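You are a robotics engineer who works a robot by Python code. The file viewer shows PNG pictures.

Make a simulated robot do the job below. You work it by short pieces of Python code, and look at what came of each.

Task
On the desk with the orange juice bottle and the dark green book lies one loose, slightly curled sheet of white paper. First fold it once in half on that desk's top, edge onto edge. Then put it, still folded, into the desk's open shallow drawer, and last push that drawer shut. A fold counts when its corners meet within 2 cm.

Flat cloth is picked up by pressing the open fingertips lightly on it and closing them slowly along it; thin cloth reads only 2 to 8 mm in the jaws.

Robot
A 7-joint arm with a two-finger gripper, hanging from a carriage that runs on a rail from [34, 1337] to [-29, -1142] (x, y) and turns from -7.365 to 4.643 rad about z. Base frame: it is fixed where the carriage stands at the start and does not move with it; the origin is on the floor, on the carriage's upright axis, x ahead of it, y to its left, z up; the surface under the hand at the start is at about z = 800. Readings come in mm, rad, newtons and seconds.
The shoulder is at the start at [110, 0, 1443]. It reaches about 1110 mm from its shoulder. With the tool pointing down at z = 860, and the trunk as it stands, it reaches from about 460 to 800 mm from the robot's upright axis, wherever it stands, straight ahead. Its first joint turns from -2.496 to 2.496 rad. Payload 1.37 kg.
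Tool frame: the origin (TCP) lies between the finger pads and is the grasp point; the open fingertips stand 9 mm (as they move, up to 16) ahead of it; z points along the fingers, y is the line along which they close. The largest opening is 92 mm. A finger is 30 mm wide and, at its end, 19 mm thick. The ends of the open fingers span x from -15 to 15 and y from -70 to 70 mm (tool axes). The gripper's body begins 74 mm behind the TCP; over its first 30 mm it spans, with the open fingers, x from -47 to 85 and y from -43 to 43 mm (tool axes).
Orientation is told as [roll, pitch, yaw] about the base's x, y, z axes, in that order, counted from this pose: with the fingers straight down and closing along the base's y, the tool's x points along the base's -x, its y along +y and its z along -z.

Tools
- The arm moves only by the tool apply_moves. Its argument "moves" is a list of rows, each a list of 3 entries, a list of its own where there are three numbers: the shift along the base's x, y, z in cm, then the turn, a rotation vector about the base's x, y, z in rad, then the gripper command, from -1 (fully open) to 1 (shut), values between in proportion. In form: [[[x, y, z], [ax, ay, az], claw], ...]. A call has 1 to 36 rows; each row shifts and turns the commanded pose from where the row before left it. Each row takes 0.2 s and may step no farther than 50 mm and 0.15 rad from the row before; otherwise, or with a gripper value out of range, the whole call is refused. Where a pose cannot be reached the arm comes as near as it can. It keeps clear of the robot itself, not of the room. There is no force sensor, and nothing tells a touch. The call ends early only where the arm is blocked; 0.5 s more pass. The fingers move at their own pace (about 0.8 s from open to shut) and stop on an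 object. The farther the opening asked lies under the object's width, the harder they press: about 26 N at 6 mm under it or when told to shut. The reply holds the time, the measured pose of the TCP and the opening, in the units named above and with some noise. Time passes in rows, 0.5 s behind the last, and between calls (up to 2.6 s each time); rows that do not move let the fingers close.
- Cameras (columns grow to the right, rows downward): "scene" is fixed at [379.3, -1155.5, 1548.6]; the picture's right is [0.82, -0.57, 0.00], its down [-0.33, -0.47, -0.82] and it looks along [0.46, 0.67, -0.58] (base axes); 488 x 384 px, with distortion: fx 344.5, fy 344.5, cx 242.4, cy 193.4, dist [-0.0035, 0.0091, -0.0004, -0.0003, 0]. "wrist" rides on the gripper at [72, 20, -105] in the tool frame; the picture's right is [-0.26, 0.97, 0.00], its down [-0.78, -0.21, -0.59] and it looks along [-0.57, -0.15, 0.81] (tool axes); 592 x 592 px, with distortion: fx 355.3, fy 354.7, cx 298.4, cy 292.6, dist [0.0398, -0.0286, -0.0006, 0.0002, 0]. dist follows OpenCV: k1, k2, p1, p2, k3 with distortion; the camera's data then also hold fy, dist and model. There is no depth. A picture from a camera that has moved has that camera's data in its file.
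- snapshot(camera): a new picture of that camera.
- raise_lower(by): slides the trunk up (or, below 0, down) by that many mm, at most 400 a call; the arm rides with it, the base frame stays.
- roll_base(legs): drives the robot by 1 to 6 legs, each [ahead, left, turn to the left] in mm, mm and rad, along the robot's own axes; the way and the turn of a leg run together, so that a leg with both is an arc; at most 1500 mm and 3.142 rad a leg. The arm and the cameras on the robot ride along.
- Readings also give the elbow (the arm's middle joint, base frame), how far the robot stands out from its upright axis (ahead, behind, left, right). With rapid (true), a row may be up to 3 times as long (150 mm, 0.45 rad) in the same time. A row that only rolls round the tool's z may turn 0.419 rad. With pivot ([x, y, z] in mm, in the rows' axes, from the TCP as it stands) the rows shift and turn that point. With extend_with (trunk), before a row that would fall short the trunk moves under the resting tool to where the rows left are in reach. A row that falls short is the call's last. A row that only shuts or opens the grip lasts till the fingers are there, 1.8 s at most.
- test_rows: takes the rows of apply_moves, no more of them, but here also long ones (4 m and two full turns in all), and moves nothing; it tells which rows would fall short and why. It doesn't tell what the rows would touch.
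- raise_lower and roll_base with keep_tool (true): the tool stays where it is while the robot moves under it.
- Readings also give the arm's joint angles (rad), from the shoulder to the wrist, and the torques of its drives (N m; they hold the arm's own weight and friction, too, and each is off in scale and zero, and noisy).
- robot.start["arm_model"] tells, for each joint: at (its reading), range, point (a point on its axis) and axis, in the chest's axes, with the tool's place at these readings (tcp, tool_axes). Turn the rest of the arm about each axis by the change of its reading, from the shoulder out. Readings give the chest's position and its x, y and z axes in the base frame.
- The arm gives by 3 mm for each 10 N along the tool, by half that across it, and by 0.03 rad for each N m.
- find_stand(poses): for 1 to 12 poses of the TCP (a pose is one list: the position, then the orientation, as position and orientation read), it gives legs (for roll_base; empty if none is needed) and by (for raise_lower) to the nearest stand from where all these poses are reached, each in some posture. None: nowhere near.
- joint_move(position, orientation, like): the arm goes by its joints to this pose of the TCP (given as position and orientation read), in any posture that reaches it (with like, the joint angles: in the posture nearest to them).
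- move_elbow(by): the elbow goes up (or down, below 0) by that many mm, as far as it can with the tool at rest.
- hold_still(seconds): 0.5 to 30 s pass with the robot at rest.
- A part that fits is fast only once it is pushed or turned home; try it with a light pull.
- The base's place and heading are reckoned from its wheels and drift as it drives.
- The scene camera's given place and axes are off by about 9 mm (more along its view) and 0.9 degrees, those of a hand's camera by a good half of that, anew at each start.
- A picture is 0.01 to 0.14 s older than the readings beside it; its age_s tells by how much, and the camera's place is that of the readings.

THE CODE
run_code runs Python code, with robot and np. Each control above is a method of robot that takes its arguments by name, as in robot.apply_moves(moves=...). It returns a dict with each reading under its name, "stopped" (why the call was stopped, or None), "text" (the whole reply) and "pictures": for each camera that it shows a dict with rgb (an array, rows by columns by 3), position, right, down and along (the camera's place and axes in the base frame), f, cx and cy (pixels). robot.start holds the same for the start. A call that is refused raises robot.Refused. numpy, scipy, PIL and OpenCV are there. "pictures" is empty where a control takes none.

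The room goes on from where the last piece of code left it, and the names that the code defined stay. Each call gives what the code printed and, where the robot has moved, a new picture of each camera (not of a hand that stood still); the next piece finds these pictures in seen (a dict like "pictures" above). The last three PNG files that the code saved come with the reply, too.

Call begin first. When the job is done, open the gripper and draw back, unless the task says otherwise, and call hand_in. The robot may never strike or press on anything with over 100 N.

Request:
begin()

```text
The code runs in /workdir/runs/start0.
time: 0.0
position: [782.3, 155.8, 1014.5]
orientation: [0.0, -0.001, 0.0]
width: 91.8
joint angles: [0.143, 0.44, -0.269, 0.178, -0.145, -0.686, 0.314]
joint torques: [-0.3, 28.24, -3.38, 6.6, -0.05, 0.05, -0.18]
elbow: [569.5, 87.0, 1231.3]
trunk travel left (down, up): [-275.0, 306.0]
robot x, y, heading: [4.7, -3.5, -0.001]
stands out: [847.0, 140.0, 226.0, 120.0]
chest position: [0.2, -0.5, 1358.8]
chest axes: [[1.0, 0.0, 0.0], [0.0, 1.0, 0.0], [0.0, 0.0, 1.0]]
at 0 s; pictures: scene, wrist
```

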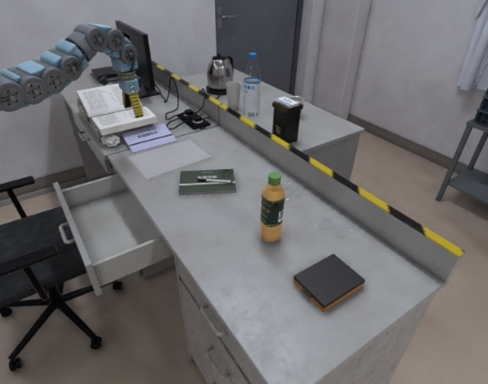

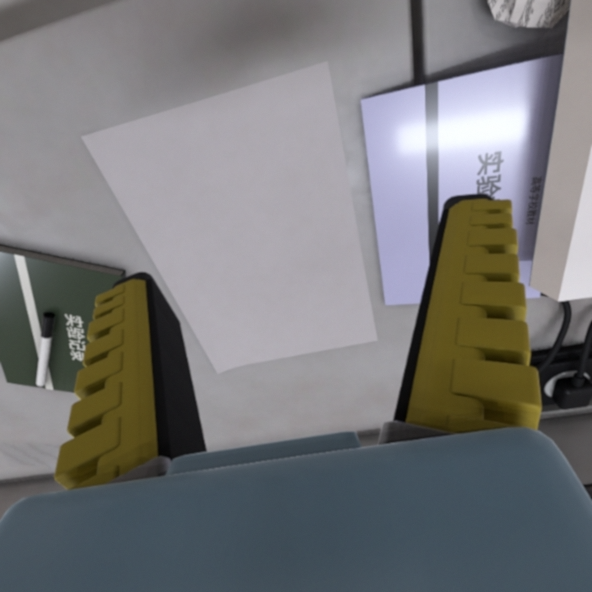

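```python
import numpy as np, cv2, time, json
from PIL import Image
s=robot.start
for k,v in s.items():
    if k!='pictures': print(k, v)
for c,p in s['pictures'].items():
    print(c,{k:v for k,v in p.items() if k!='rgb'})
im=s['pictures']['scene']['rgb']
Image.fromarray(im).resize((488*3,384*3),Image.LANCZOS).save('scene_big.png')
```

```text
stopped None
text time: 0.0
position: [782.3, 155.8, 1014.5]
orientation: [0.0, -0.001, 0.0]
width: 91.8
joint angles: [0.143, 0.44, -0.269, 0.178, -0.145, -0.686, 0.314]
joint torques: [-0.3, 28.24, -3.38, 6.6, -0.05, 0.05, -0.18]
elbow: [569.5, 87.0, 1231.3]
trunk travel left (down, up): [-275.0, 306.0]
robot x, y, heading: [4.7, -3.5, -0.001]
stands out: [847.0, 140.0, 226.0, 120.0]
chest position: [0.2, -0.5, 1358.8]
chest axes: [[1.0, 0.0, 0.0], [0.0, 1.0, 0.0], [0.0, 0.0, 1.0]]
time 0.0
position [782.3, 155.8, 1014.5]
orientation [0.0, -0.001, 0.0]
width 91.8
joint angles [0.143, 0.44, -0.269, 0.178, -0.145, -0.686, 0.314]
joint torques [-0.3, 28.24, -3.38, 6.6, -0.05, 0.05, -0.18]
elbow [569.5, 87.0, 1231.3]
trunk travel left (down, up) [-275.0, 306.0]
robot x, y, heading [4.7, -3.5, -0.001]
stands out [847.0, 140.0, 226.0, 120.0]
chest position [0.2, -0.5, 1358.8]
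chest axes [[1.0, 0.0, 0.0], [0.0, 1.0, 0.0], [0.0, 0.0, 1.0]]
arm_model {'at': [0.14224, 0.43965, -0.26965, 0.17733, -0.14573, -0.68609, 0.31416], 'range': [[-2.46091, 2.46091], [-0.41888, 0.64577], [-0.62832, 0.62832], [-0.29671, 0.64577], [-2.86234, 2.86234], [-0.68068, 0.68068], [-3.00197, 3.00197]], 'point': [[110.0, 0.0, 85.0], [190.7, -11.6, -105.2], [321.6, -12.0, -138.5], [570.0, 86.3, -125.7], [627.3, 104.9, -93.7], [783.1, 155.5, -131.4], [783.1, 155.5, -191.4]], 'axis': [[0.0, 0.0, -1.0], [-0.4253, -2.9697, 0.0], [-0.4936, 0.0707, -1.9368], [1.4821, -3.6799, -0.512], [0.8402, 0.2732, 0.4685], [0.9273, -2.8531, 0.0007], [0.0001, -0.0002, -1.0]], 'slides': [False, False, False, False, False, False, False], 'tcp': [783.1, 155.5, -344.4], 'tool_axes': [[-1.0, -0.0001, -0.0001], [-0.0001, 1.0, -0.0002], [0.0001, -0.0002, -1.0]]}
scene {'position': array([  379.3, -1155.5,  1548.6]), 'right': array([ 0.8233, -0.5676,  0.    ]), 'down': array([-0.3274, -0.4749, -0.8168]), 'along': array([ 0.4637,  0.6725, -0.5769]), 'f': 344.5, 'cx': 242.4, 'cy': 193.4, 'fy': 344.5, 'dist': array([-0.0035,  0.0091, -0.0004, -0.0003,  0.    ]), 'model': 'radial', 'age_s': 0.096}
wrist {'position': array([ 711.5,  175. , 1118. ]), 'right': array([2.619e-01, 9.651e-01, 4.000e-04]), 'down': array([ 0.7797, -0.2118,  0.5892]), 'along': array([ 0.5687, -0.154 , -0.808 ]), 'f': 355.3, 'cx': 298.4, 'cy': 292.6, 'fy': 354.7, 'dist': array([ 0.0398, -0.0286, -0.0006,  0.0002,  0.    ]), 'model': 'radial', 'age_s': 0.1}
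at 0 s; pictures: scene_big.png
```

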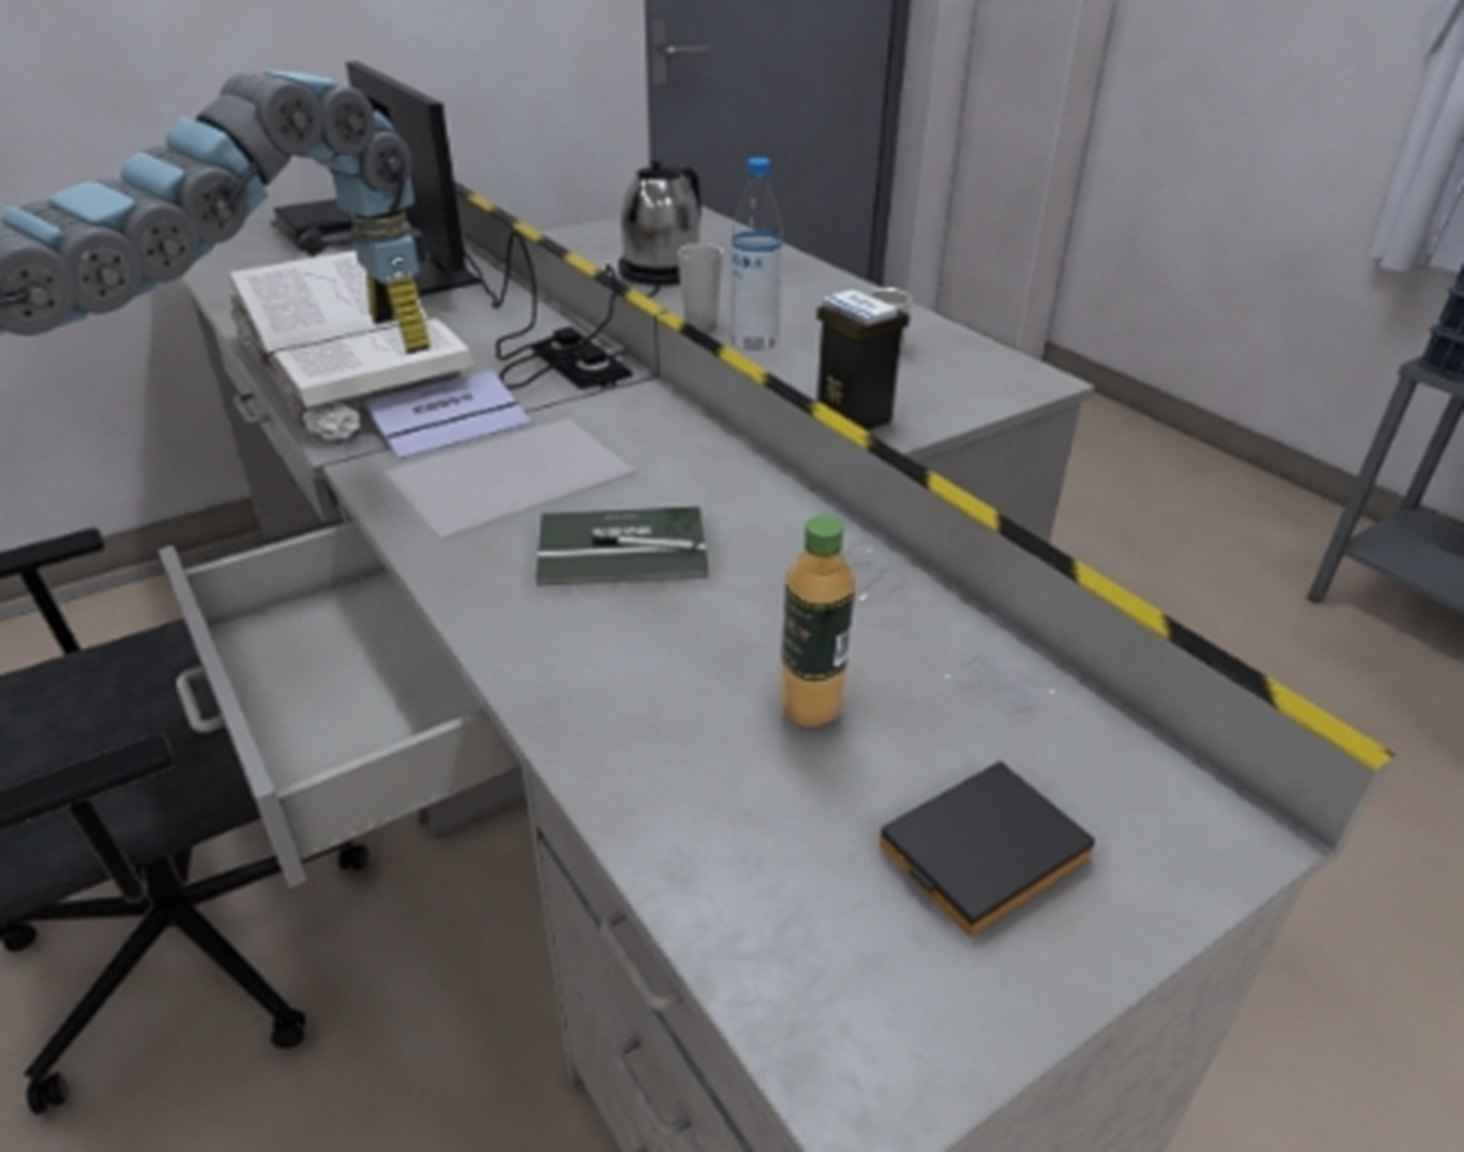

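```python
from scipy.spatial.transform import Rotation as R
np.set_printoptions(precision=3,suppress=True,linewidth=150)
def ray(p,u,v):
    K=np.array([[p['f'],0,p['cx']],[0,p['fy'],p['cy']],[0,0,1.]])
    x=cv2.undistortPoints(np.array([[[u,v]]],float),K,np.array(p['dist'],float))[0,0]
    d=x[0]*np.array(p['right'])+x[1]*np.array(p['down'])+np.array(p['along'])
    return np.array(p['position'],float),d/np.linalg.norm(d)
def onz(p,u,v,z=800):
    o,d=ray(p,u,v); return o+d*(z-o[2])/d[2]
def proj(p,X):
    X=np.atleast_2d(np.array(X,float))-p['position']
    M=np.array([p['right'],p['down'],p['along']])
    K=np.array([[p['f'],0,p['cx']],[0,p['fy'],p['cy']],[0,0,1.]])
    return cv2.projectPoints((X@M.T).reshape(-1,1,3),np.zeros(3),np.zeros(3),K,np.array(p['dist'],float))[0].reshape(-1,2)
def tri(obs):
    A=np.zeros((3,3));b=np.zeros(3);rs=[]
    for p,u,v in obs:
        o,d=ray(p,u,v);P=np.eye(3)-np.outer(d,d);A+=P;b+=P@o;rs.append((o,P))
    X=np.linalg.solve(A,b)
    return X,[round(float(np.linalg.norm(P@(X-o))),1) for o,P in rs]
def crop(p,box,sc,name):
    im=p['rgb'] if isinstance(p,dict) else p
    Image.fromarray(im).crop(box).resize((int((box[2]-box[0])*sc),int((box[3]-box[1])*sc)),Image.BICUBIC).save(name)
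S0=s['pictures']['scene'];W0=s['pictures']['wrist']
for uv in [(82,136),(328,62),(377,341),(218,373)]: print('w',onz(W0,*uv))
for uv in [(441,534),(384,470),(571,418),(636,470)]: print('s',onz(S0,uv[0]/3-.33,uv[1]/3-.33))
for n,uv,z in [('deskedge',(325,466),800),('deskedge',(525,760),800),('deskedge',(800,1150),800),('back',(660,378),800),('back',(1335,850),800),('book',(538,584),800),('book',(708,578),800),('book',(541,512),812),('book',(702,507),812),('lilac',(397,457),800),('lilac',(528,424),800),('bottle',(813,712),800),('drawerfront',(165,548),770),('drawerfront',(265,797),770)]:
    print(n,onz(S0,uv[0]/3-.33,uv[1]/3-.33,z))
for uv in [(362,99),(385,304),(125,270),(0,245),(8,382),(0,40),(150,0)]: print('w',uv,onz(W0,*uv))
```

```text
w [732.974 -16.711 800.   ]
w [735.562 191.43  800.   ]
w [1031.67   188.164  800.   ]
w [1034.618  -22.659  800.   ]
s [725.939  26.273 800.   ]
s [723.32  241.369 800.   ]
s [1031.367  237.894  800.   ]
s [1030.623   29.631  800.   ]
deskedge [655.1   303.145 800.   ]
deskedge [ 634.803 -423.952  800.   ]
deskedge [ 627.65  -884.765  800.   ]
back [1231.132  288.868  800.   ]
back [1196.72  -951.315  800.   ]
book [ 781.702 -152.877  800.   ]
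book [ 964.005 -262.655  800.   ]
book [853.943 -17.128 812.   ]
book [1042.092 -130.811  812.   ]
lilac [753.337 269.522 800.   ]
lilac [964.75  257.777 800.   ]
bottle [ 918.297 -532.927  800.   ]
drawerfront [415.568 253.791 770.   ]
drawerfront [ 406.678 -293.489  770.   ]
w (362, 99) [766.318 212.062 800.   ]
w (385, 304) [976.468 204.773 800.   ]
w (125, 270) [859.209 -53.737 800.   ]
w (0, 245) [ 800.78  -157.249  800.   ]
w (8, 382) [ 976.704 -298.719  800.   ]
w (0, 40) [659.443 -35.185 800.   ]
w (150, 0) [668.747  81.252 800.   ]
at 0 s; pictures: none, as the robot has not moved
```

```python
for n,uv,z in [('chairbase',(165,905),90),('arm1',(100,540),680),('arm2',(165,750),680),('wheel',(45,1100),0),('wheel',(287,1040),0),('wheel',(352,868),0),('wheel',(15,945),0)]:
    print(n,onz(S0,uv[0]/3-.33,uv[1]/3-.33,z))
for P in [[780,85,810,0,0,0],[850,85,810,0,0,0],[900,85,810,0,0,0],[950,85,810,0,0,0],[1030,85,810,0,0,0],[1030,85,810,0,-0.5,0],[1030,85,810,0,0.5,0],[1030,85,810,0,-1.0,0],[660,85,810,0,-1.5,0],[660,85,810,0,1.5,0]]:
    try:
        r=robot.find_stand(poses=[P]); print(P,r['text'])
    except Exception as e: print(P,'ERR',e)
```

```text
chairbase [226.218 302.989  90.   ]
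arm1 [341.87  497.488 680.   ]
arm2 [332.379 -50.074 680.   ]
wheel [ -2.962 114.313   0.   ]
wheel [324.722   4.445   0.   ]
wheel [520.065 284.323  -0.   ]
wheel [-12.635 450.896   0.   ]
[780, 85, 810, 0, 0, 0] legs: []
by: -200.0
[850, 85, 810, 0, 0, 0] legs: None
by: None
[900, 85, 810, 0, 0, 0] legs: None
by: None
[950, 85, 810, 0, 0, 0] legs: None
by: None
[1030, 85, 810, 0, 0, 0] legs: None
by: None
[1030, 85, 810, 0, -0.5, 0] legs: None
by: None
[1030, 85, 810, 0, 0.5, 0] legs: None
by: None
[1030, 85, 810, 0, -1.0, 0] legs: []
by: -200.0
[660, 85, 810, 0, -1.5, 0] legs: []
by: 0.0
[660, 85, 810, 0, 1.5, 0] legs: None
by: None
at 0 s; pictures: scene, wrist
```

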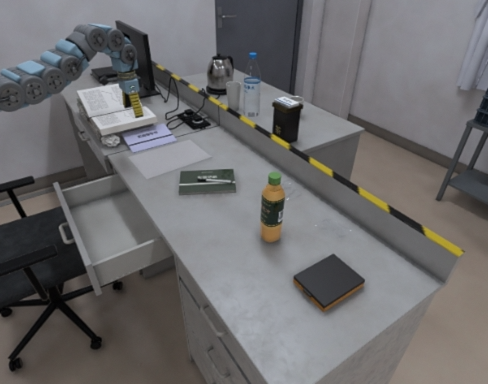

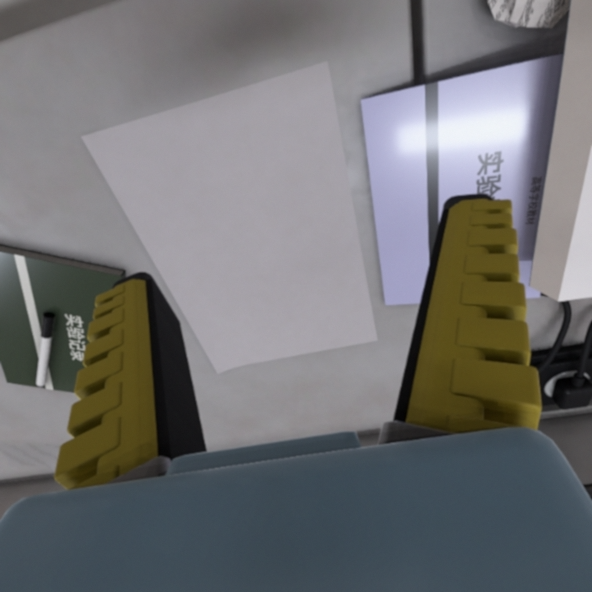

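```python
R0=np.diag([-1.,1,-1])
def o2R(o): return R.from_euler('xyz',o).as_matrix()@R0
def R2o(M): return R.from_matrix(M@R0.T).as_euler('xyz')
t0=time.time()
for pit in [0.6,0.3,0,-0.2,-0.4,-0.6,-0.8,-1.0,-1.2,-1.5]:
    out=[]
    for x in [600,660,720,780,820,860,900,940,980,1020,1060,1100]:
        r=robot.find_stand(poses=[[x,85,812,0,pit,0]])
        out.append('%d:%s'%(x,'-' if r['by'] is None else int(r['by'])))
    print(pit,' '.join(out))
print(time.time()-t0, r['text'])
r=robot.test_rows(moves=[[[5,-7,-10],[0,0,0],-1],[[0,0,-10],[0,0,0],-1]]);print(r['text'])
```

```text
0.6 600:-100 660:-200 720:- 780:- 820:- 860:- 900:- 940:- 980:- 1020:- 1060:- 1100:-
0.3 600:0 660:-100 720:-200 780:- 820:- 860:- 900:- 940:- 980:- 1020:- 1060:- 1100:-
0 600:0 660:0 720:-100 780:-200 820:-200 860:- 900:- 940:- 980:- 1020:- 1060:- 1100:-
-0.2 600:0 660:0 720:0 780:-100 820:-200 860:-200 900:- 940:- 980:- 1020:- 1060:- 1100:-
-0.4 600:0 660:0 720:0 780:-100 820:-100 860:-200 900:-200 940:-200 980:- 1020:- 1060:- 1100:-
-0.6 600:0 660:0 720:0 780:0 820:-100 860:-200 900:-200 940:-200 980:-200 1020:- 1060:- 1100:-
-0.8 600:0 660:0 720:0 780:0 820:-100 860:-100 900:-200 940:-200 980:-200 1020:- 1060:- 1100:-
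-1.0 600:0 660:0 720:0 780:0 820:-100 860:-100 900:-200 940:-200 980:-200 1020:-200 1060:- 1100:-
-1.2 600:0 660:0 720:0 780:-100 820:-100 860:-100 900:-200 940:-200 980:-200 1020:-200 1060:- 1100:-
-1.5 600:0 660:0 720:-100 780:-100 820:-200 860:-200 900:-200 940:-200 980:-200 1020:-200 1060:- 1100:-
50.32422590255737 legs: None
by: None
would fall short: row 1, 2 (row 1: the arm can't take that pose from this posture; short by 23.0 mm and 0.0 rad; the last pose is in reach with the trunk moved by -200.0 mm; with extend_with the robot looks for a place from which the rows are in reach)
at 0 s; pictures: scene, wrist
```

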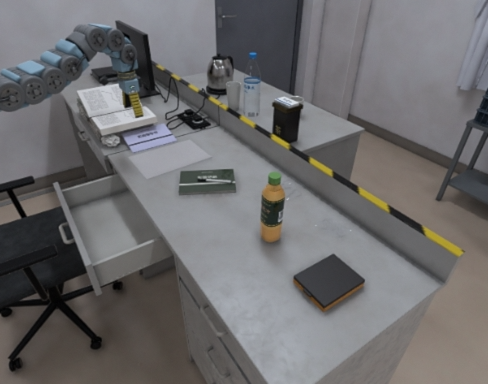

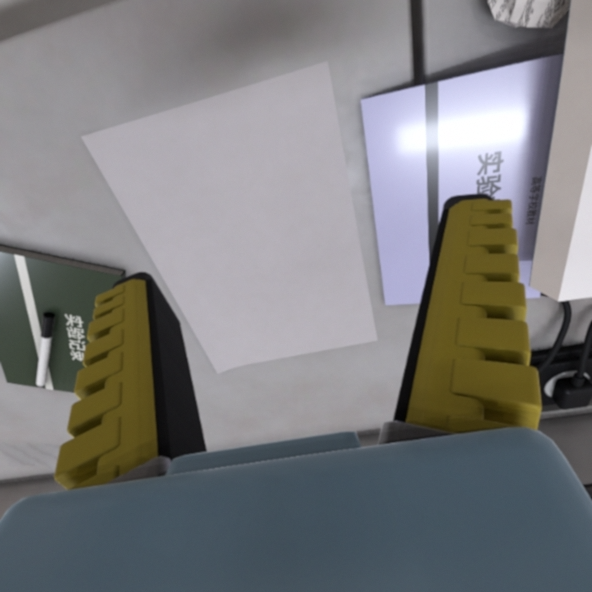

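```python
class St: pass
st=St(); st.p=np.array(s['position'],float); st.R=o2R(s['orientation']); st.g=-1.; st.last=s
log=[]
def rd(r):
    st.last=r
    return r
def show(r):
    print('t',r['time'],'pos',r['position'],'ori',r['orientation'],'w',r['width'],'stop',r['stopped'])
    print('  q',r['joint angles'],'tau',r['joint torques'],'elbow',r['elbow'],'trunk',r['trunk travel left (down, up)'])
def sync(r=None):
    r=r or st.last
    st.p=np.array(r['position'],float); st.R=o2R(r['orientation'])
def mkrows(wps,p=None,Rm=None,g=None):
    # wps: list of (pos,Rmat,grip,n)
    p=st.p.copy() if p is None else p; Rm=st.R.copy() if Rm is None else Rm; g=st.g if g is None else g
    rows=[]
    for P,M,G,n in wps:
        P=p if P is None else np.array(P,float); M=Rm if M is None else M; G=g if G is None else G
        rv=R.from_matrix(M@Rm.T).as_rotvec()
        n=max(n,int(np.ceil(np.linalg.norm(P-p)/45)),int(np.ceil(np.linalg.norm(rv)/0.14)),1)
        for i in range(n):
            rows.append([[float(a) for a in (P-p)/n/10],[float(a) for a in rv/n],float(g+(G-g)*(i+1)/n)])
        p,Rm,g=P,M,G
    return rows,p,Rm,g
def run(wps,verbose=True,**kw):
    rows,p,Rm,g=mkrows(wps)
    for i in range(0,len(rows),36):
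        r=rd(robot.apply_moves(moves=rows[i:i+36],**kw))
        log.append({k:v for k,v in r.items() if k!='pictures'})
        if r['stopped'] or 'short' in r['text']:
            print('!!',r['text']); sync(r); st.g=rows[min(i+35,len(rows)-1)][2]; return r
    st.p,st.R,st.g=p,Rm,g
    if verbose: show(r)
    return r
def go(P=None,o=None,g=None,n=1,**kw):
    M=None if o is None else (o2R(o) if np.ndim(o)==1 else o)
    return run([(P,M,g,n)],**kw)
def test(wps):
    rows,p,Rm,g=mkrows(wps)
    return robot.test_rows(moves=rows[:36])['text']
def snap(c='wrist'):
    r=robot.snapshot(camera=c); p=r['pictures'][c]; p['pose']=(r.get('position'),r.get('orientation')); return p
def save(p,name): Image.fromarray(p['rgb']).save(name)
views={}
r=go([700,60,1014],[0,0,0],n=6); print(r['text']); views['a']=r['pictures']['wrist']; save(views['a'],'a.png')
r=go([560,20,1014],[0,0,0],n=6); views['b']=r['pictures']['wrist']; save(views['b'],'b.png')
r=go([520,20,1014],[0,0.45,0],n=6); views['c']=r['pictures']['wrist']; save(views['c'],'c.png')
```

```text
!! time: 1.4
position: [729.0, 92.5, 1012.0]
orientation: [0.0, -0.002, 0.0]
width: 91.5
joint angles: [0.731, 0.393, -0.634, 0.162, -0.428, -0.686, 0.3]
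joint torques: [0.02, 16.88, -9.47, 5.58, -0.14, 0.02, -0.15]
elbow: [515.2, 24.4, 1230.1]
out of reach, approached as far as the arm can: row 5 (row 5: joint 3, 6 at its end (1 is at the shoulder); short by 22.0 mm and 0.0 rad)
joints allow a turn about the tool's z of: [2.618, -3.316]
trunk travel left (down, up): [-275.0, 306.0]
robot x, y, heading: [4.7, -3.5, -0.001]
stands out: [793.0, 140.0, 162.0, 181.0]
chest position: [0.4, 0.2, 1358.8]
chest axes: [[1.0, 0.0, 0.0001], [0.0, 1.0, 0.0001], [-0.0001, -0.0001, 1.0]]
time: 1.4
position: [729.0, 92.5, 1012.0]
orientation: [0.0, -0.002, 0.0]
width: 91.5
joint angles: [0.731, 0.393, -0.634, 0.162, -0.428, -0.686, 0.3]
joint torques: [0.02, 16.88, -9.47, 5.58, -0.14, 0.02, -0.15]
elbow: [515.2, 24.4, 1230.1]
out of reach, approached as far as the arm can: row 5 (row 5: joint 3, 6 at its end (1 is at the shoulder); short by 22.0 mm and 0.0 rad)
joints allow a turn about the tool's z of: [2.618, -3.316]
trunk travel left (down, up): [-275.0, 306.0]
robot x, y, heading: [4.7, -3.5, -0.001]
stands out: [793.0, 140.0, 162.0, 181.0]
chest position: [0.4, 0.2, 1358.8]
chest axes: [[1.0, 0.0, 0.0001], [0.0, 1.0, 0.0001], [-0.0001, -0.0001, 1.0]]
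Traceback (most recent call last):
  File "code5", line 46, in <module>
    r=go([700,60,1014],[0,0,0],n=6); print(r['text']); views['a']=r['pictures']['wrist']; save(views['a'],'a.png')
                                                                  ~~~~~~~~~~~~~^^^^^^^^^
KeyError: 'wrist'
at 1 s; pictures: scene, wrist
```

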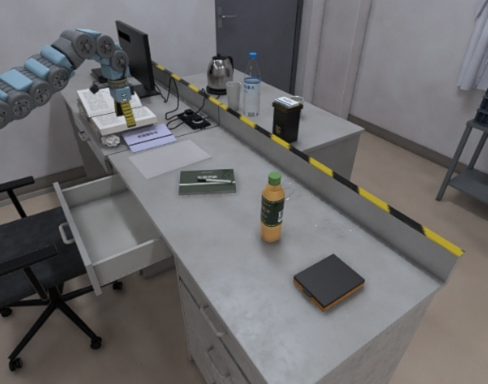

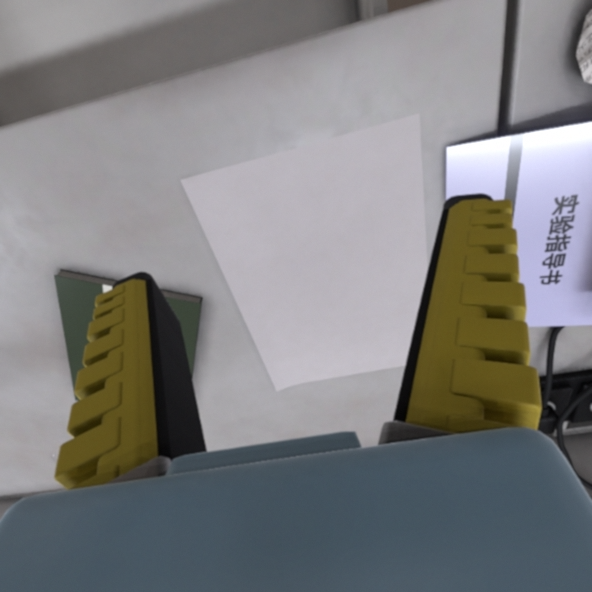

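```python
from scipy.optimize import least_squares
AM=s['arm_model']; QL=np.array(AM['range'])
def rx(a): c,s_=np.cos(a),np.sin(a); return np.array([[1,0,0],[0,c,-s_],[0,s_,c]])
def ry(a): c,s_=np.cos(a),np.sin(a); return np.array([[c,0,s_],[0,1,0],[-s_,0,c]])
def rz(a): c,s_=np.cos(a),np.sin(a); return np.array([[c,-s_,0],[s_,c,0],[0,0,1]])
LL=68.17
def fk(q,chest=(0,0,1358.8),head=0.,pts=False,off7=0.):
    M=rz(head); p=np.array(chest,float)+M@np.array([110.,0,0]); M=M@rz(-q[0]); P=[p.copy()]
    for i in range(3): M=M@ry(-q[1]); p=p-LL*M[:,2]; P.append(p)
    for i in range(2): M=M@rx(-q[2]); p=p-LL*M[:,2]; P.append(p)
    for i in range(4): M=M@ry(-q[3]); p=p-(LL if i<3 else 129.1)*M[:,2]; P.append(p)
    M=M@rz(-q[4])
    for i in range(3): M=M@ry(-q[5]); p=p-(LL if i<2 else 213.)*M[:,2]; P.append(p)
    M=M@rz(-q[6])@R0
    return (p,M,np.array(P)) if pts else (p,M)
p,M,P=fk(AM['at'],pts=True);print(p,R2o(M));print(P-[0,0,1358.8])
p,M=fk(st.last['joint angles']);print(p,R2o(M),st.last['position'],st.last['orientation'])
```

```text
[ 783.071  155.533 1014.492] [-0. -0.  0.]
[[ 110.       0.       0.   ]
 [ 138.722   -4.113  -61.687]
 [ 190.702  -11.557 -105.158]
 [ 256.055  -20.916 -122.146]
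 [ 321.621  -11.96  -138.519]
 [ 382.66    14.663 -153.096]
 [ 445.709   40.445 -155.798]
 [ 508.79    64.575 -146.54 ]
 [ 569.924   86.297 -125.614]
 [ 678.381  121.586  -65.128]
 [ 741.939  142.248  -78.569]
 [ 783.021  155.589 -131.308]
 [ 783.071  155.533 -344.308]]
[ 728.405   91.588 1011.609] [-0.003  0.     0.004] [729.0, 92.5, 1012.0] [0.0, -0.002, 0.0]
at 1 s; pictures: none, as the robot has not moved
```

```python
rng=np.random.default_rng(0)
QM=QL.mean(1);QH=(QL[:,1]-QL[:,0])/2
def chest(): return np.array(st.last['chest position'],float)
def head(): return st.last['robot x, y, heading'][2]
def ik(P,M,q0=None,ch=None,hd=None,tries=6,wreg=0.3):
    ch=chest() if ch is None else ch; hd=head() if hd is None else hd
    if np.ndim(M)==1: M=o2R(M)
    best=None
    for t in range(tries):
        qs=np.array(q0) if (t==0 and q0 is not None) else QM+QH*rng.uniform(-.7,.7,7)*np.array([.3,1,1,1,.5,1,1])
        qs=np.clip(qs,QL[:,0]+1e-4,QL[:,1]-1e-4)
        def f(q):
            p,m=fk(q,ch,hd)
            return np.r_[p-P,200*R.from_matrix(m@M.T).as_rotvec(),wreg*((q-QM)/QH)**3]
        o=least_squares(f,qs,bounds=(QL[:,0],QL[:,1]),max_nfev=60)
        e=np.linalg.norm(o.fun[:6])
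        if best is None or o.cost<best[2]: best=(o.x,e,o.cost)
        if e<0.5 and q0 is not None: break
    return best[0],best[1]
for P,o in [([600,0,950],[0,0,0]),([550,0,950],[0,0.3,2.9]),([600,0,950],[0,0,2.9]),([600,0,950],[0,0,-2.9]),([650,50,950],[0,0,0]),([550,0,900],[0,-0.3,2.9])]:
    q,e=ik(np.array(P),o);print(P,o,q,round(e,2))
```

```text
[600, 0, 950] [0, 0, 0] [-0.224  0.162  0.628  0.485  1.465 -0.681  0.639] 19.8
[550, 0, 950] [0, 0.3, 2.9] [-0.175  0.132 -0.535  0.636  1.688  0.651 -0.59 ] 0.0
[600, 0, 950] [0, 0, 2.9] [ 0.223  0.162 -0.628  0.485  1.677  0.681 -0.398] 19.8
[600, 0, 950] [0, 0, -2.9] [-0.224  0.162  0.628  0.485 -1.677  0.681  0.398] 19.8
[650, 50, 950] [0, 0, 0] [-0.511  0.183  0.628  0.403  1.285 -0.681  0.558] 19.71
[550, 0, 900] [0, -0.3, 2.9] [-0.262  0.125  0.628  0.442 -1.574  0.681  0.829] 37.55
at 1 s; pictures: none, as the robot has not moved
```

```python
import itertools
def planar(pit,n=300):
    # returns samples x,zrel for pitch
    q2,q4=np.meshgrid(np.linspace(*QL[1],n),np.linspace(*QL[3],n))
    q6=(-pit-3*q2-4*q4)/3
    ok=(q6>=QL[5,0])&(q6<=QL[5,1])
    a=np.zeros_like(q2);x=110+0*a;z=0*a
    for i in range(3): a=a+q2; L=LL*(3 if i==2 else 1); x=x+L*np.sin(a); z=z-L*np.cos(a)
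    for i in range(4): a=a+q4; L=LL if i<3 else 129.1; x=x+L*np.sin(a); z=z-L*np.cos(a)
    for i in range(3): a=a+q6; L=LL if i<2 else 213; x=x+L*np.sin(a); z=z-L*np.cos(a)
    return x[ok],z[ok]
for zt in [810,880,950,1020]:
  print('z',zt)
  for pit in [0.9,0.6,0.3,0,-0.3,-0.6,-0.9,-1.2,-1.57]:
    x,z=planar(pit);out=[]
    for cz in [1084,1160,1260,1359,1460,1560,1660]:
        m=abs(z+cz-zt)<3
        out.append('%d:%s'%(cz,'%4d-%4d'%(x[m].min(),x[m].max()) if m.any() else '    -    '))
    print('  %5.2f'%pit,'  '.join(out))
```

```text
z 810
   0.90 1084:-785--732  1160:-790- 576  1260:-774- 571  1359:-731- 543  1460:-665- 486  1560:-570- 394  1660:-424- 248
   0.60 1084:-719--687  1160:-735- 675  1260:-731- 665  1359:-702- 634  1460:-647- 581  1560:-568- 503  1660:-453- 389
   0.30 1084:-638- 760  1160:-662- 761  1260:-668- 747  1359:-647- 717  1460:-599- 670  1560:-530- 602  1660:-429- 500
   0.00 1084: 829- 839  1160: 812- 839  1260:-593- 826  1359:-577- 797  1460:-532- 752  1560:-465- 685  1660:-369- 588
  -0.30 1084: 856- 916  1160: 825- 914  1260: 751- 898  1359:-497- 868  1460:-450- 820  1560:-382- 750  1660:-282- 649
  -0.60 1084: 825- 984  1160: 759- 978  1260: 598- 958  1359:-414- 922  1460:-361- 867  1560:-284- 788  1660:-169- 672
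  -0.90 1084: 695-1036  1160: 666-1024  1260: 595- 996  1359: 441- 951  1460:-265- 885  1560:-174- 790  1660: -30- 644
  -1.20 1084: 695-1063  1160: 647-1045  1260: 527-1006  1359: 253- 949  1460:-159- 866  1560: -46- 743  1660: 190- 504
  -1.57 1084: 634-1058  1160: 536-1028  1260: 274- 973  1359: -81- 894  1460:   4- 774  1560: 184- 556  1660:    -    
z 880
   0.90 1084:-767--737  1160:-787--731  1260:-788- 577  1359:-764- 566  1460:-714- 529  1560:-640- 462  1660:-534- 357
   0.60 1084:-690--687  1160:-721--687  1260:-736- 675  1359:-726- 659  1460:-687- 620  1560:-626- 560  1660:-538- 473
   0.30 1084:    -      1160:-641- 761  1260:-666- 758  1359:-665- 740  1460:-635- 706  1560:-581- 652  1660:-504- 575
   0.00 1084: 829- 832  1160: 829- 839  1260:-589- 836  1359:-591- 819  1460:-566- 786  1560:-514- 735  1660:-440- 660
  -0.30 1084: 871- 911  1160: 854- 916  1260: 807- 911  1359:-513- 891  1460:-485- 855  1560:-431- 801  1660:-355- 724
  -0.60 1084: 859- 982  1160: 818- 984  1260: 719- 973  1359: 577- 949  1460:-399- 907  1560:-339- 846  1660:-255- 758
  -0.90 1084: 778-1039  1160: 693-1035  1260: 649-1017  1359: 564- 984  1460:-309- 934  1560:-241- 861  1660:-136- 754
  -1.20 1084: 720-1073  1160: 692-1062  1260: 620-1035  1359: 462- 992  1460:-204- 926  1560:-131- 834  1660:   4- 692
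  -1.57 1084: 685-1077  1160: 629-1056  1260: 466-1014  1359: 243- 953  1460: -60- 863  1560:  42- 726  1660:    -    
z 950
   0.90 1084:-734--734  1160:-770--737  1260:-790--726  1359:-784- 577  1460:-751- 558  1560:-694- 513  1660:-613- 434
   0.60 1084:    -      1160:-693--687  1260:-729- 672  1359:-736- 672  1460:-716- 649  1560:-671- 604  1660:-603- 538
   0.30 1084:    -      1160:    -      1260:-652- 762  1359:-668- 754  1460:-658- 731  1560:-621- 691  1660:-561- 632
   0.00 1084:    -      1160: 830- 833  1260: 823- 840  1359:-592- 833  1460:-586- 810  1560:-553- 772  1660:-495- 715
  -0.30 1084: 874- 898  1160: 870- 911  1260: 845- 916  1359: 785- 906  1460:-507- 882  1560:-471- 841  1660:-412- 781
  -0.60 1084: 881- 974  1160: 859- 983  1260: 797- 982  1359: 670- 968  1460: 549- 938  1560:-384- 891  1660:-318- 823
  -0.90 1084: 826-1036  1160: 770-1039  1260: 684-1031  1359: 630-1009  1460: 520- 971  1560:-292- 914  1660:-214- 832
  -1.20 1084: 731-1076  1160: 718-1073  1260: 675-1056  1359: 590-1024  1460: 287- 974  1560:-186- 902  1660: -99- 799
  -1.57 1084: 715-1088  1160: 681-1075  1260: 597-1045  1359: 308- 997  1460: 197- 928  1560: -36- 828  1660:  88- 666
z 1020
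   0.90 1084:    -      1160:-738--735  1260:-779--735  1359:-790- 576  1460:-777- 574  1560:-736- 547  1660:-672- 494
   0.60 1084:    -      1160:    -      1260:-707--688  1359:-733- 674  1460:-733- 667  1560:-706- 638  1660:-653- 587
   0.30 1084:    -      1160:    -      1260: 753- 756  1359:-660- 761  1460:-668- 749  1560:-650- 721  1660:-605- 676
   0.00 1084:    -      1160: 819- 820  1260: 831- 837  1359: 816- 839  1460:-593- 828  1560:-579- 801  1660:-537- 757
  -0.30 1084: 865- 874  1160: 876- 900  1260: 866- 914  1359: 831- 915  1460: 758- 900  1560:-500- 872  1660:-456- 825
  -0.60 1084: 889- 957  1160: 880- 975  1260: 842- 984  1359: 769- 979  1460: 604- 960  1560:-418- 926  1660:-366- 873
  -0.90 1084: 856-1025  1160: 820-1036  1260: 741-1038  1359: 672-1026  1460: 605- 999  1560: 466- 956  1660:-273- 893
  -1.20 1084: 756-1073  1160: 730-1076  1260: 709-1069  1359: 657-1048  1460: 547-1011  1560: 263- 955  1660:-165- 875
  -1.57 1084: 729-1093  1160: 713-1088  1260: 661-1068  1359: 555-1033  1460: 283- 979  1560: -88- 902  1660:  -8- 789
at 1 s; pictures: none, as the robot has not moved
```

```python
def trunk(by,keep=False):
    r=rd(robot.raise_lower(by=float(by),keep_tool=keep)) if keep else rd(robot.raise_lower(by=float(by)))
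    if r['stopped']: print('!!',r['text'])
    if keep:
        if np.linalg.norm(np.array(r['position'])-st.p)>4: print('drift',np.array(r['position'])-st.p); sync(r)
    else: st.p=st.p+[0,0,by]
    show(r); return r
def jm(P,o,like=None):
    if np.ndim(o)==2: o=R2o(o)
    kw={} if like is None else {'like':[float(a) for a in like]}
    r=rd(robot.joint_move(position=[float(a) for a in P],orientation=[float(a) for a in o],**kw))
    st.p=np.array(P,float);st.R=o2R(o)
    if r['stopped']: print('!!',r['text']); sync(r)
    show(r); return r
views['a']=seen['wrist']
trunk(150)
q,e=ik(np.array([650,40,1030.]),[0,0,0]);print(q,e)
jm([650,40,1030],[0,0,0],q); views['b']=snap(); save(views['b'],'b.png')
go([540,0,1030],[0,0.25,0],n=6); views['c']=snap(); save(views['c'],'c.png')
```

```text
t 3.7 pos [729.4, 90.8, 1162.5] ori [0.0, -0.001, 0.0] w 91.5 stop None
  q [0.731, 0.396, -0.634, 0.162, -0.417, -0.688, 0.305] tau [0.8, 17.24, -9.48, 5.44, -0.09, 0.28, -0.14] elbow [513.5, 26.1, 1380.1] trunk [-425.0, 156.0]
[ 0.409  0.171 -0.566  0.368 -1.086 -0.681 -0.312] 0.001424419777993794
t 6.7 pos [650.1, 39.6, 1029.3] ori [0.0, -0.004, 0.002] w 91.5 stop None
  q [0.398, 0.173, -0.557, 0.372, -1.072, -0.682, -0.312] tau [0.23, 18.99, -11.36, 4.09, -0.06, -0.01, -0.16] elbow [434.4, 110.0, 1252.1] trunk [-425.0, 156.0]
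!! time: 7.8
position: [612.2, 27.3, 1028.4]
orientation: [0.0, 0.076, 0.003]
width: 91.5
joint angles: [0.435, 0.152, -0.611, 0.38, -1.236, -0.693, -0.405]
joint torques: [0.67, 18.71, -11.33, 3.3, -0.2, 0.11, -0.14]
elbow: [425.6, 116.6, 1255.5]
out of reach, approached as far as the arm can: row 3 (row 3: joint 3, 6 at its end (1 is at the shoulder); short by 19.0 mm and 0.052 rad)
joints allow a turn about the tool's z of: [3.316, -2.618]
trunk travel left (down, up): [-425.0, 156.0]
robot x, y, heading: [4.7, -3.5, -0.001]
stands out: [695.0, 140.0, 193.0, 120.0]
chest position: [-0.4, -1.5, 1506.1]
chest axes: [[1.0, 0.0, -0.0001], [0.0, 1.0, 0.0], [0.0001, 0.0, 1.0]]
at 8 s; pictures: scene, wrist, b.png, c.png
```

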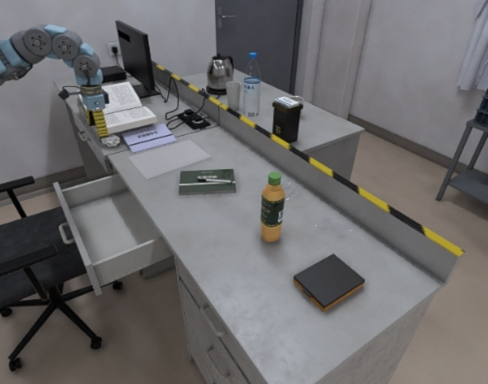

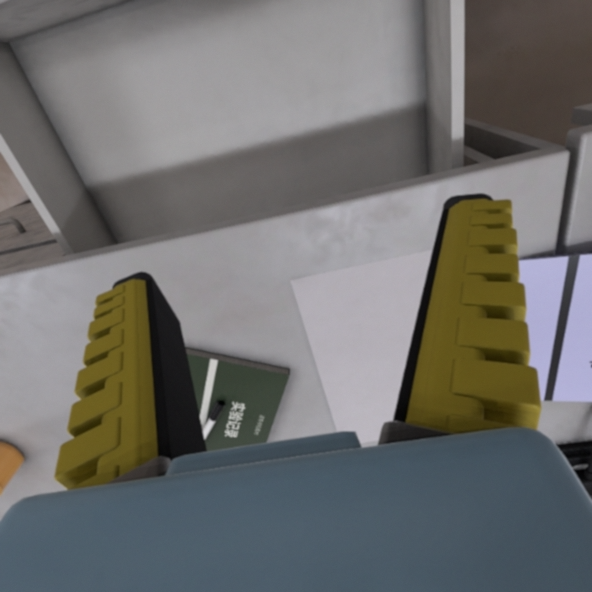

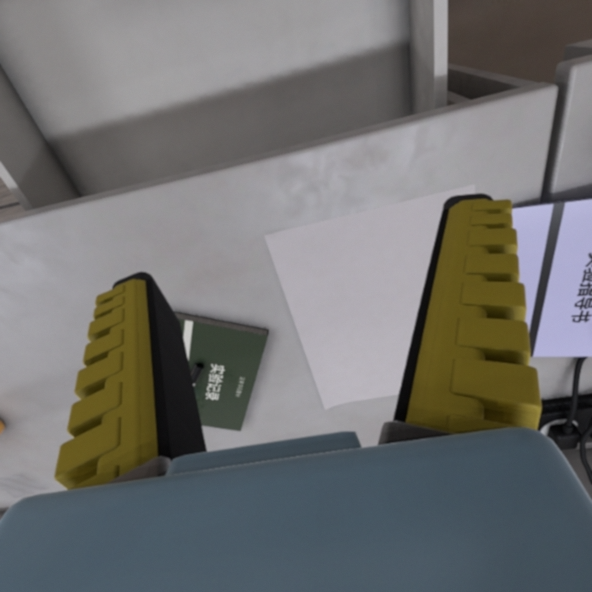

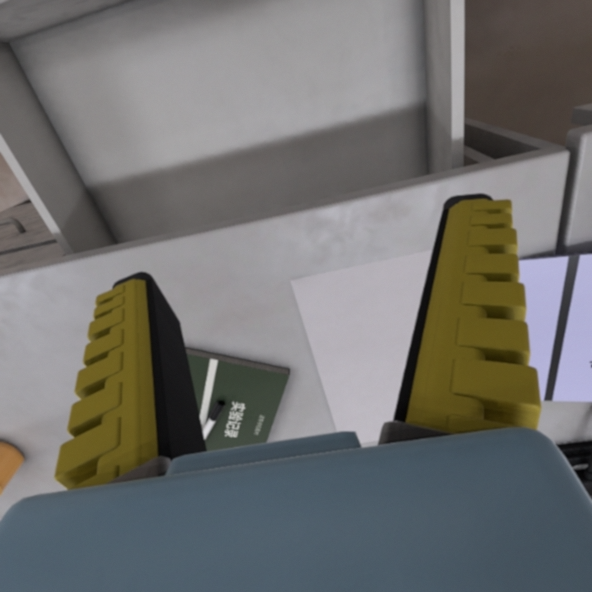

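```python
for q in [[0,0.1,0,0.3,0,-0.67,2.9],[0,0.0,0,0.4,0,-0.67,2.9],[0,0.2,0,0.2,0,-0.67,2.9],[0,0.3,0,0.1,0,-0.67,2.9],[0,0.5,0,-0.05,0,-0.67,2.9],[0,0.6,0,-0.2,0,-0.67,2.9]]:
    p,M,P=fk(q,(0,0,1660),pts=True);print(q,p,R2o(M),P[:,2].min(), M@np.array([-.57,-.15,.81]))
```

```text
[0, 0.1, 0, 0.3, 0, -0.67, 2.9] [432.174   0.    898.311] [-0.133 -0.494 -2.866] 898.3110361867826 [-0.91   0.009 -0.419]
[0, 0.0, 0, 0.4, 0, -0.67, 2.9] [365.299   0.    885.955] [-0.104 -0.397 -2.879] 885.9546232271566 [-0.863  0.009 -0.508]
[0, 0.2, 0, 0.2, 0, -0.67, 2.9] [490.116   0.    937.208] [-0.166 -0.59  -2.85 ] 937.2082583675642 [-0.947  0.009 -0.326]
[0, 0.3, 0, 0.1, 0, -0.67, 2.9] [533.48    0.    999.766] [-0.203 -0.685 -2.827] 999.7662592714628 [-0.975  0.009 -0.23 ]
[0, 0.5, 0, -0.05, 0, -0.67, 2.9] [ 628.4      0.    1194.881] [-0.203 -0.685 -2.827] 1194.8814187992944 [-0.975  0.009 -0.23 ]
[0, 0.6, 0, -0.2, 0, -0.67, 2.9] [ 537.661    0.    1279.403] [-0.364 -0.965 -2.708] 1279.4033331279975 [-0.999  0.009  0.068]
at 8 s; pictures: none, as the robot has not moved
```

```python
trunk(150)
def jq(q):
    p,M=fk(q,chest(),head()); return jm(p,M,q)
jq([0,0.45,0,0.05,0,-0.66,1.4]); views['d']=snap(); save(views['d'],'d.png')
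jq([0,0.45,0,0.0,0,-0.66,2.9]); views['e']=snap(); save(views['e'],'e.png')
```

```text
t 10.5 pos [613.0, 26.5, 1177.9] ori [0.0, 0.076, 0.003] w 91.5 stop None
  q [0.457, 0.148, -0.63, 0.375, -1.262, -0.688, -0.401] tau [-0.89, 17.76, -12.56, 2.54, -0.27, -0.07, -0.15] elbow [423.2, 114.1, 1407.6] trunk [-575.0, 6.0]
t 14.5 pos [704.4, -1.0, 1178.0] ori [-0.419, 0.068, -1.412] w 91.5 stop None
  q [0.035, 0.49, -0.023, -0.019, -0.002, -0.606, 1.408] tau [0.15, 30.89, -1.2, 1.65, -0.23, -0.22, -0.26] elbow [605.3, -5.7, 1510.1] trunk [-575.0, 6.0]
t 17.5 pos [636.9, -0.4, 1141.7] ori [-0.172, -0.611, -2.849] w 91.5 stop None
  q [-0.012, 0.447, 0.009, 0.005, 0.0, -0.665, 2.896] tau [0.1, 29.83, -0.6, 5.15, -0.2, -0.97, -0.26] elbow [590.0, 1.0, 1462.1] trunk [-575.0, 6.0]
at 17 s; pictures: scene, wrist, d.png, e.png
```

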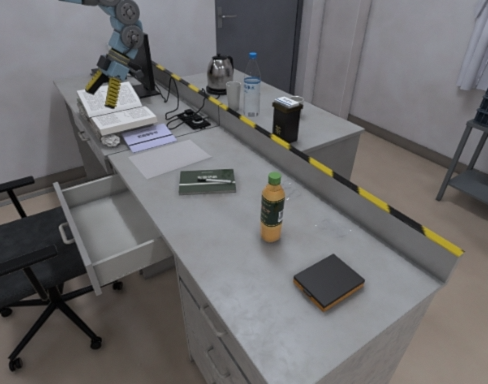

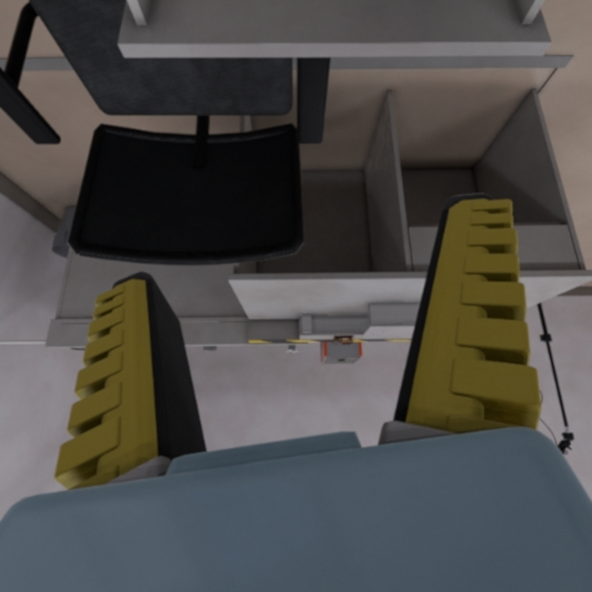

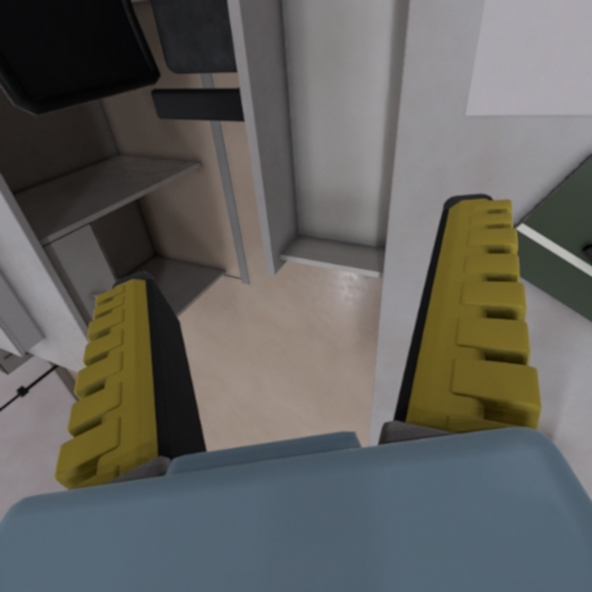

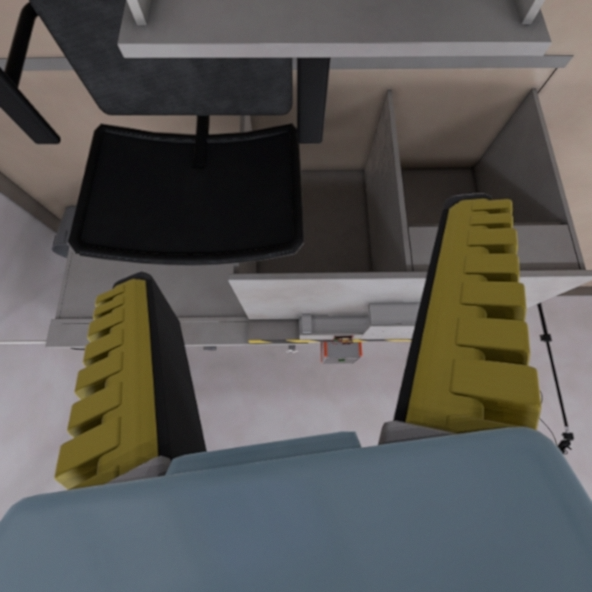

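```python
D,E,A,B,C=views['d'],views['e'],views['a'],views['b'],views['c']
print('chair top corner',tri([(D,28,108),(E,300,248)]))
print('chair low corner',tri([(D,158,80),(E,295,126)]))
print('armrest back',tri([(D,155,120),(E,323,142)]))
print('drawer front -y top',tri([(D,265,273),(E,548,53)]),tri([(D,274,272),(E,550,41)]))
print('paper c1',tri([(W0,82,136),(A,181,180),(B,265,236),(C,291,281),(D,466,115)]))
print('paper c2',tri([(W0,328,62),(A,419,114),(B,474,185)]))
print('paper c3',tri([(W0,218,373),(A,277,390),(B,325,408)]))
print('lilac c',tri([(W0,362,99),(A,446,146)]))
print('green c',tri([(W0,125,270),(A,203,297),(B,269,330),(C,290,369)]))
print('desk corner',tri([(B,557,85),(C,569,151)]))
for p,uv in [(B,(0,222)),(B,(300,148)),(B,(557,85)),(C,(0,277)),(C,(300,211)),(D,(408,0)),(D,(372,440)),(A,(0,127)),(A,(400,12))]: print(onz(p,*uv))
for uv in [(120,55),(548,53),(119,43),(550,41)]: print(onz(E,*uv,780))
for uv in [(72,248),(180,262),(300,248)]: print([onz(E,*uv,z) for z in (850,900,950)])
```

```text
chair top corner (array([ 50.362,   5.404, 851.234]), [3.0, 3.0])
chair low corner (array([ 45.065,   8.715, 524.057]), [1.5, 1.5])
armrest back (array([ 98.486, -55.382, 621.192]), [3.3, 3.3])
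drawer front -y top (array([ 370.871, -354.171,  709.921]), [1.3, 1.3]) (array([ 421.02 , -316.111,  750.943]), [1.0, 1.0])
paper c1 (array([733.006, -18.122, 800.966]), [1.7, 1.1, 0.7, 0.5, 1.5])
paper c2 (array([735.979, 190.988, 796.362]), [0.6, 0.9, 0.4])
paper c3 (array([1030.206,  -20.46 ,  804.146]), [0.4, 1.1, 0.7])
lilac c (array([768.319, 212.688, 791.159]), [0.6, 0.6])
green c (array([859.087, -54.008, 801.134]), [0.9, 0.8, 0.6, 0.2])
desk corner (array([664.222, 246.802, 809.487]), [0.1, 0.1])
[ 650.903 -270.225  800.   ]
[659.108  39.827 800.   ]
[666.745 252.396 800.   ]
[ 650.903 -326.586  800.   ]
[660.01   11.711 800.   ]
[660.452  86.366 800.   ]
[ 648.558 -711.771  800.   ]
[ 655.213 -142.922  800.   ]
[666.066 180.621 800.   ]
[442.55  208.887 780.   ]
[ 427.835 -303.449  780.   ]
[457.114 202.814 780.   ]
[ 443.214 -296.242  780.   ]
[array([ 67.661, 489.955, 850.   ]), array([171.65 , 415.834, 900.   ]), array([275.64 , 341.713, 950.   ])]
[array([-20.382, 289.647, 850.   ]), array([ 96.843, 245.638, 900.   ]), array([214.069, 201.629, 950.   ])]
[array([ 43.107,   3.132, 850.   ]), array([150.788,   2.195, 900.   ]), array([258.469,   1.258, 950.   ])]
at 17 s; pictures: none, as the robot has not moved
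```

```python
def planq(P,o,cz=None,q7=0.):
    ch=chest().copy()
    if cz is not None: ch[2]=cz
    return ik(np.array(P,float),o,q0=[0,0.3,0,0.2,0,-0.4,q7],ch=ch,wreg=0.3)
jq([0,0.42,0,0.12,0,-0.5,0])
trunk(-150)
print(planq([720,85,930],[0,-0.3,0],1400))
print(planq([700,85,850],[0,-0.9,0],1400))
```

```text
t 22.0 pos [874.6, -1.5, 1214.6] ori [0.001, -0.239, 0.002] w 91.5 stop None
  q [0.038, 0.422, -0.024, 0.113, -0.017, -0.494, 0.005] tau [-0.16, 30.12, -1.47, 5.94, -0.02, 0.3, -0.18] elbow [586.3, -0.5, 1472.1] trunk [-575.0, 6.0]
t 24.4 pos [874.3, -0.9, 1063.5] ori [0.001, -0.239, 0.002] w 91.5 stop None
  q [-0.012, 0.419, 0.009, 0.12, 0.007, -0.501, -0.009] tau [0.09, 32.03, -0.89, 7.82, -0.22, 0.39, -0.11] elbow [586.3, -1.9, 1325.1] trunk [-425.0, 156.0]
(array([ 0.114,  0.183, -0.359,  0.411, -0.696, -0.626, -0.149]), np.float64(0.01166221694702591))
(array([-0.141,  0.023, -0.107,  0.463, -0.299, -0.339,  0.086]), np.float64(0.0005599663767025434))
at 24 s; pictures: scene, wrist
```

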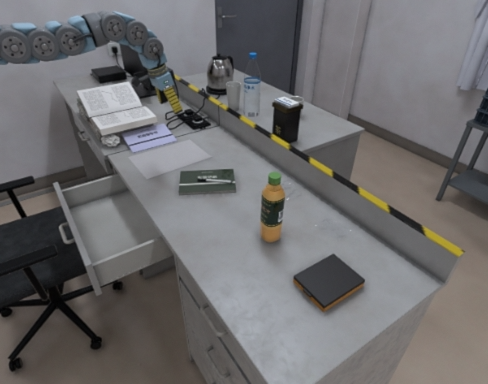

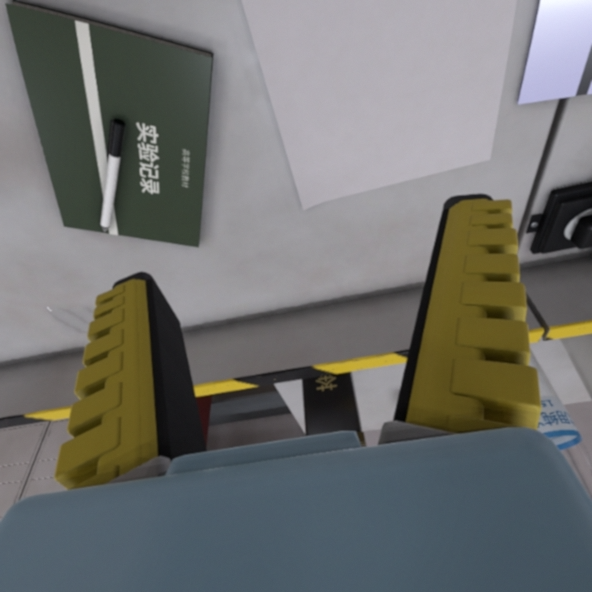

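```python
views['f']=seen['wrist']
go([780,50,1020],[0,-0.5,0],n=6)
trunk(-100)
go([740,50,870],[0,-0.6,0],n=6); views['g']=snap(); save(views['g'],'g.png')
go([720,50,855],[0,-0.85,0],n=6); views['h']=snap(); save(views['h'],'h.png')
print(fk(st.last['joint angles'],chest(),head(),True)[2])
```

```text
t 26.8 pos [780.1, 50.8, 1020.6] ori [0.0, -0.497, -0.003] w 91.5 stop None
  q [-0.091, 0.188, -0.007, 0.401, -0.058, -0.559, 0.077] tau [-0.29, 25.47, -1.78, 8.53, -0.23, 0.82, -0.13] elbow [445.0, 33.3, 1164.2] trunk [-425.0, 156.0]
t 28.6 pos [780.0, 49.8, 921.3] ori [0.0, -0.497, -0.003] w 91.5 stop None
  q [-0.084, 0.188, -0.014, 0.401, -0.07, -0.559, 0.072] tau [-0.79, 25.19, -1.96, 8.34, -0.2, 0.75, -0.12] elbow [444.0, 35.6, 1061.6] trunk [-325.0, 256.0]
t 30.7 pos [740.5, 49.0, 871.6] ori [0.0, -0.598, -0.002] w 91.5 stop None
  q [-0.098, 0.115, -0.014, 0.435, -0.082, -0.496, 0.082] tau [-0.43, 21.56, -1.51, 8.35, -0.12, 0.98, -0.19] elbow [381.3, 31.5, 1012.6] trunk [-325.0, 256.0]
t 32.4 pos [721.2, 50.2, 856.7] ori [-0.004, -0.848, 0.0] w 91.5 stop None
  q [-0.117, 0.045, -0.014, 0.454, -0.126, -0.368, 0.117] tau [0.55, 18.45, -0.93, 9.19, -0.21, 0.95, -0.17] elbow [308.0, 29.4, 973.6] trunk [-325.0, 256.0]
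[[ 110.4     -0.71  1407.9  ]
 [ 113.446   -0.355 1339.799]
 [ 119.532    0.354 1271.905]
 [ 128.645    1.416 1204.355]
 [ 137.647    3.426 1136.812]
 [ 146.536    6.383 1069.289]
 [ 183.95    12.469 1012.629]
 [ 242.31    20.452  978.313]
 [ 309.791   28.713  973.293]
 [ 428.969   41.717 1021.191]
 [ 496.946   46.766 1022.121]
 [ 560.865   49.322  998.564]
 [ 721.166   48.449  858.308]]
at 32 s; pictures: scene, wrist, g.png, h.png
```

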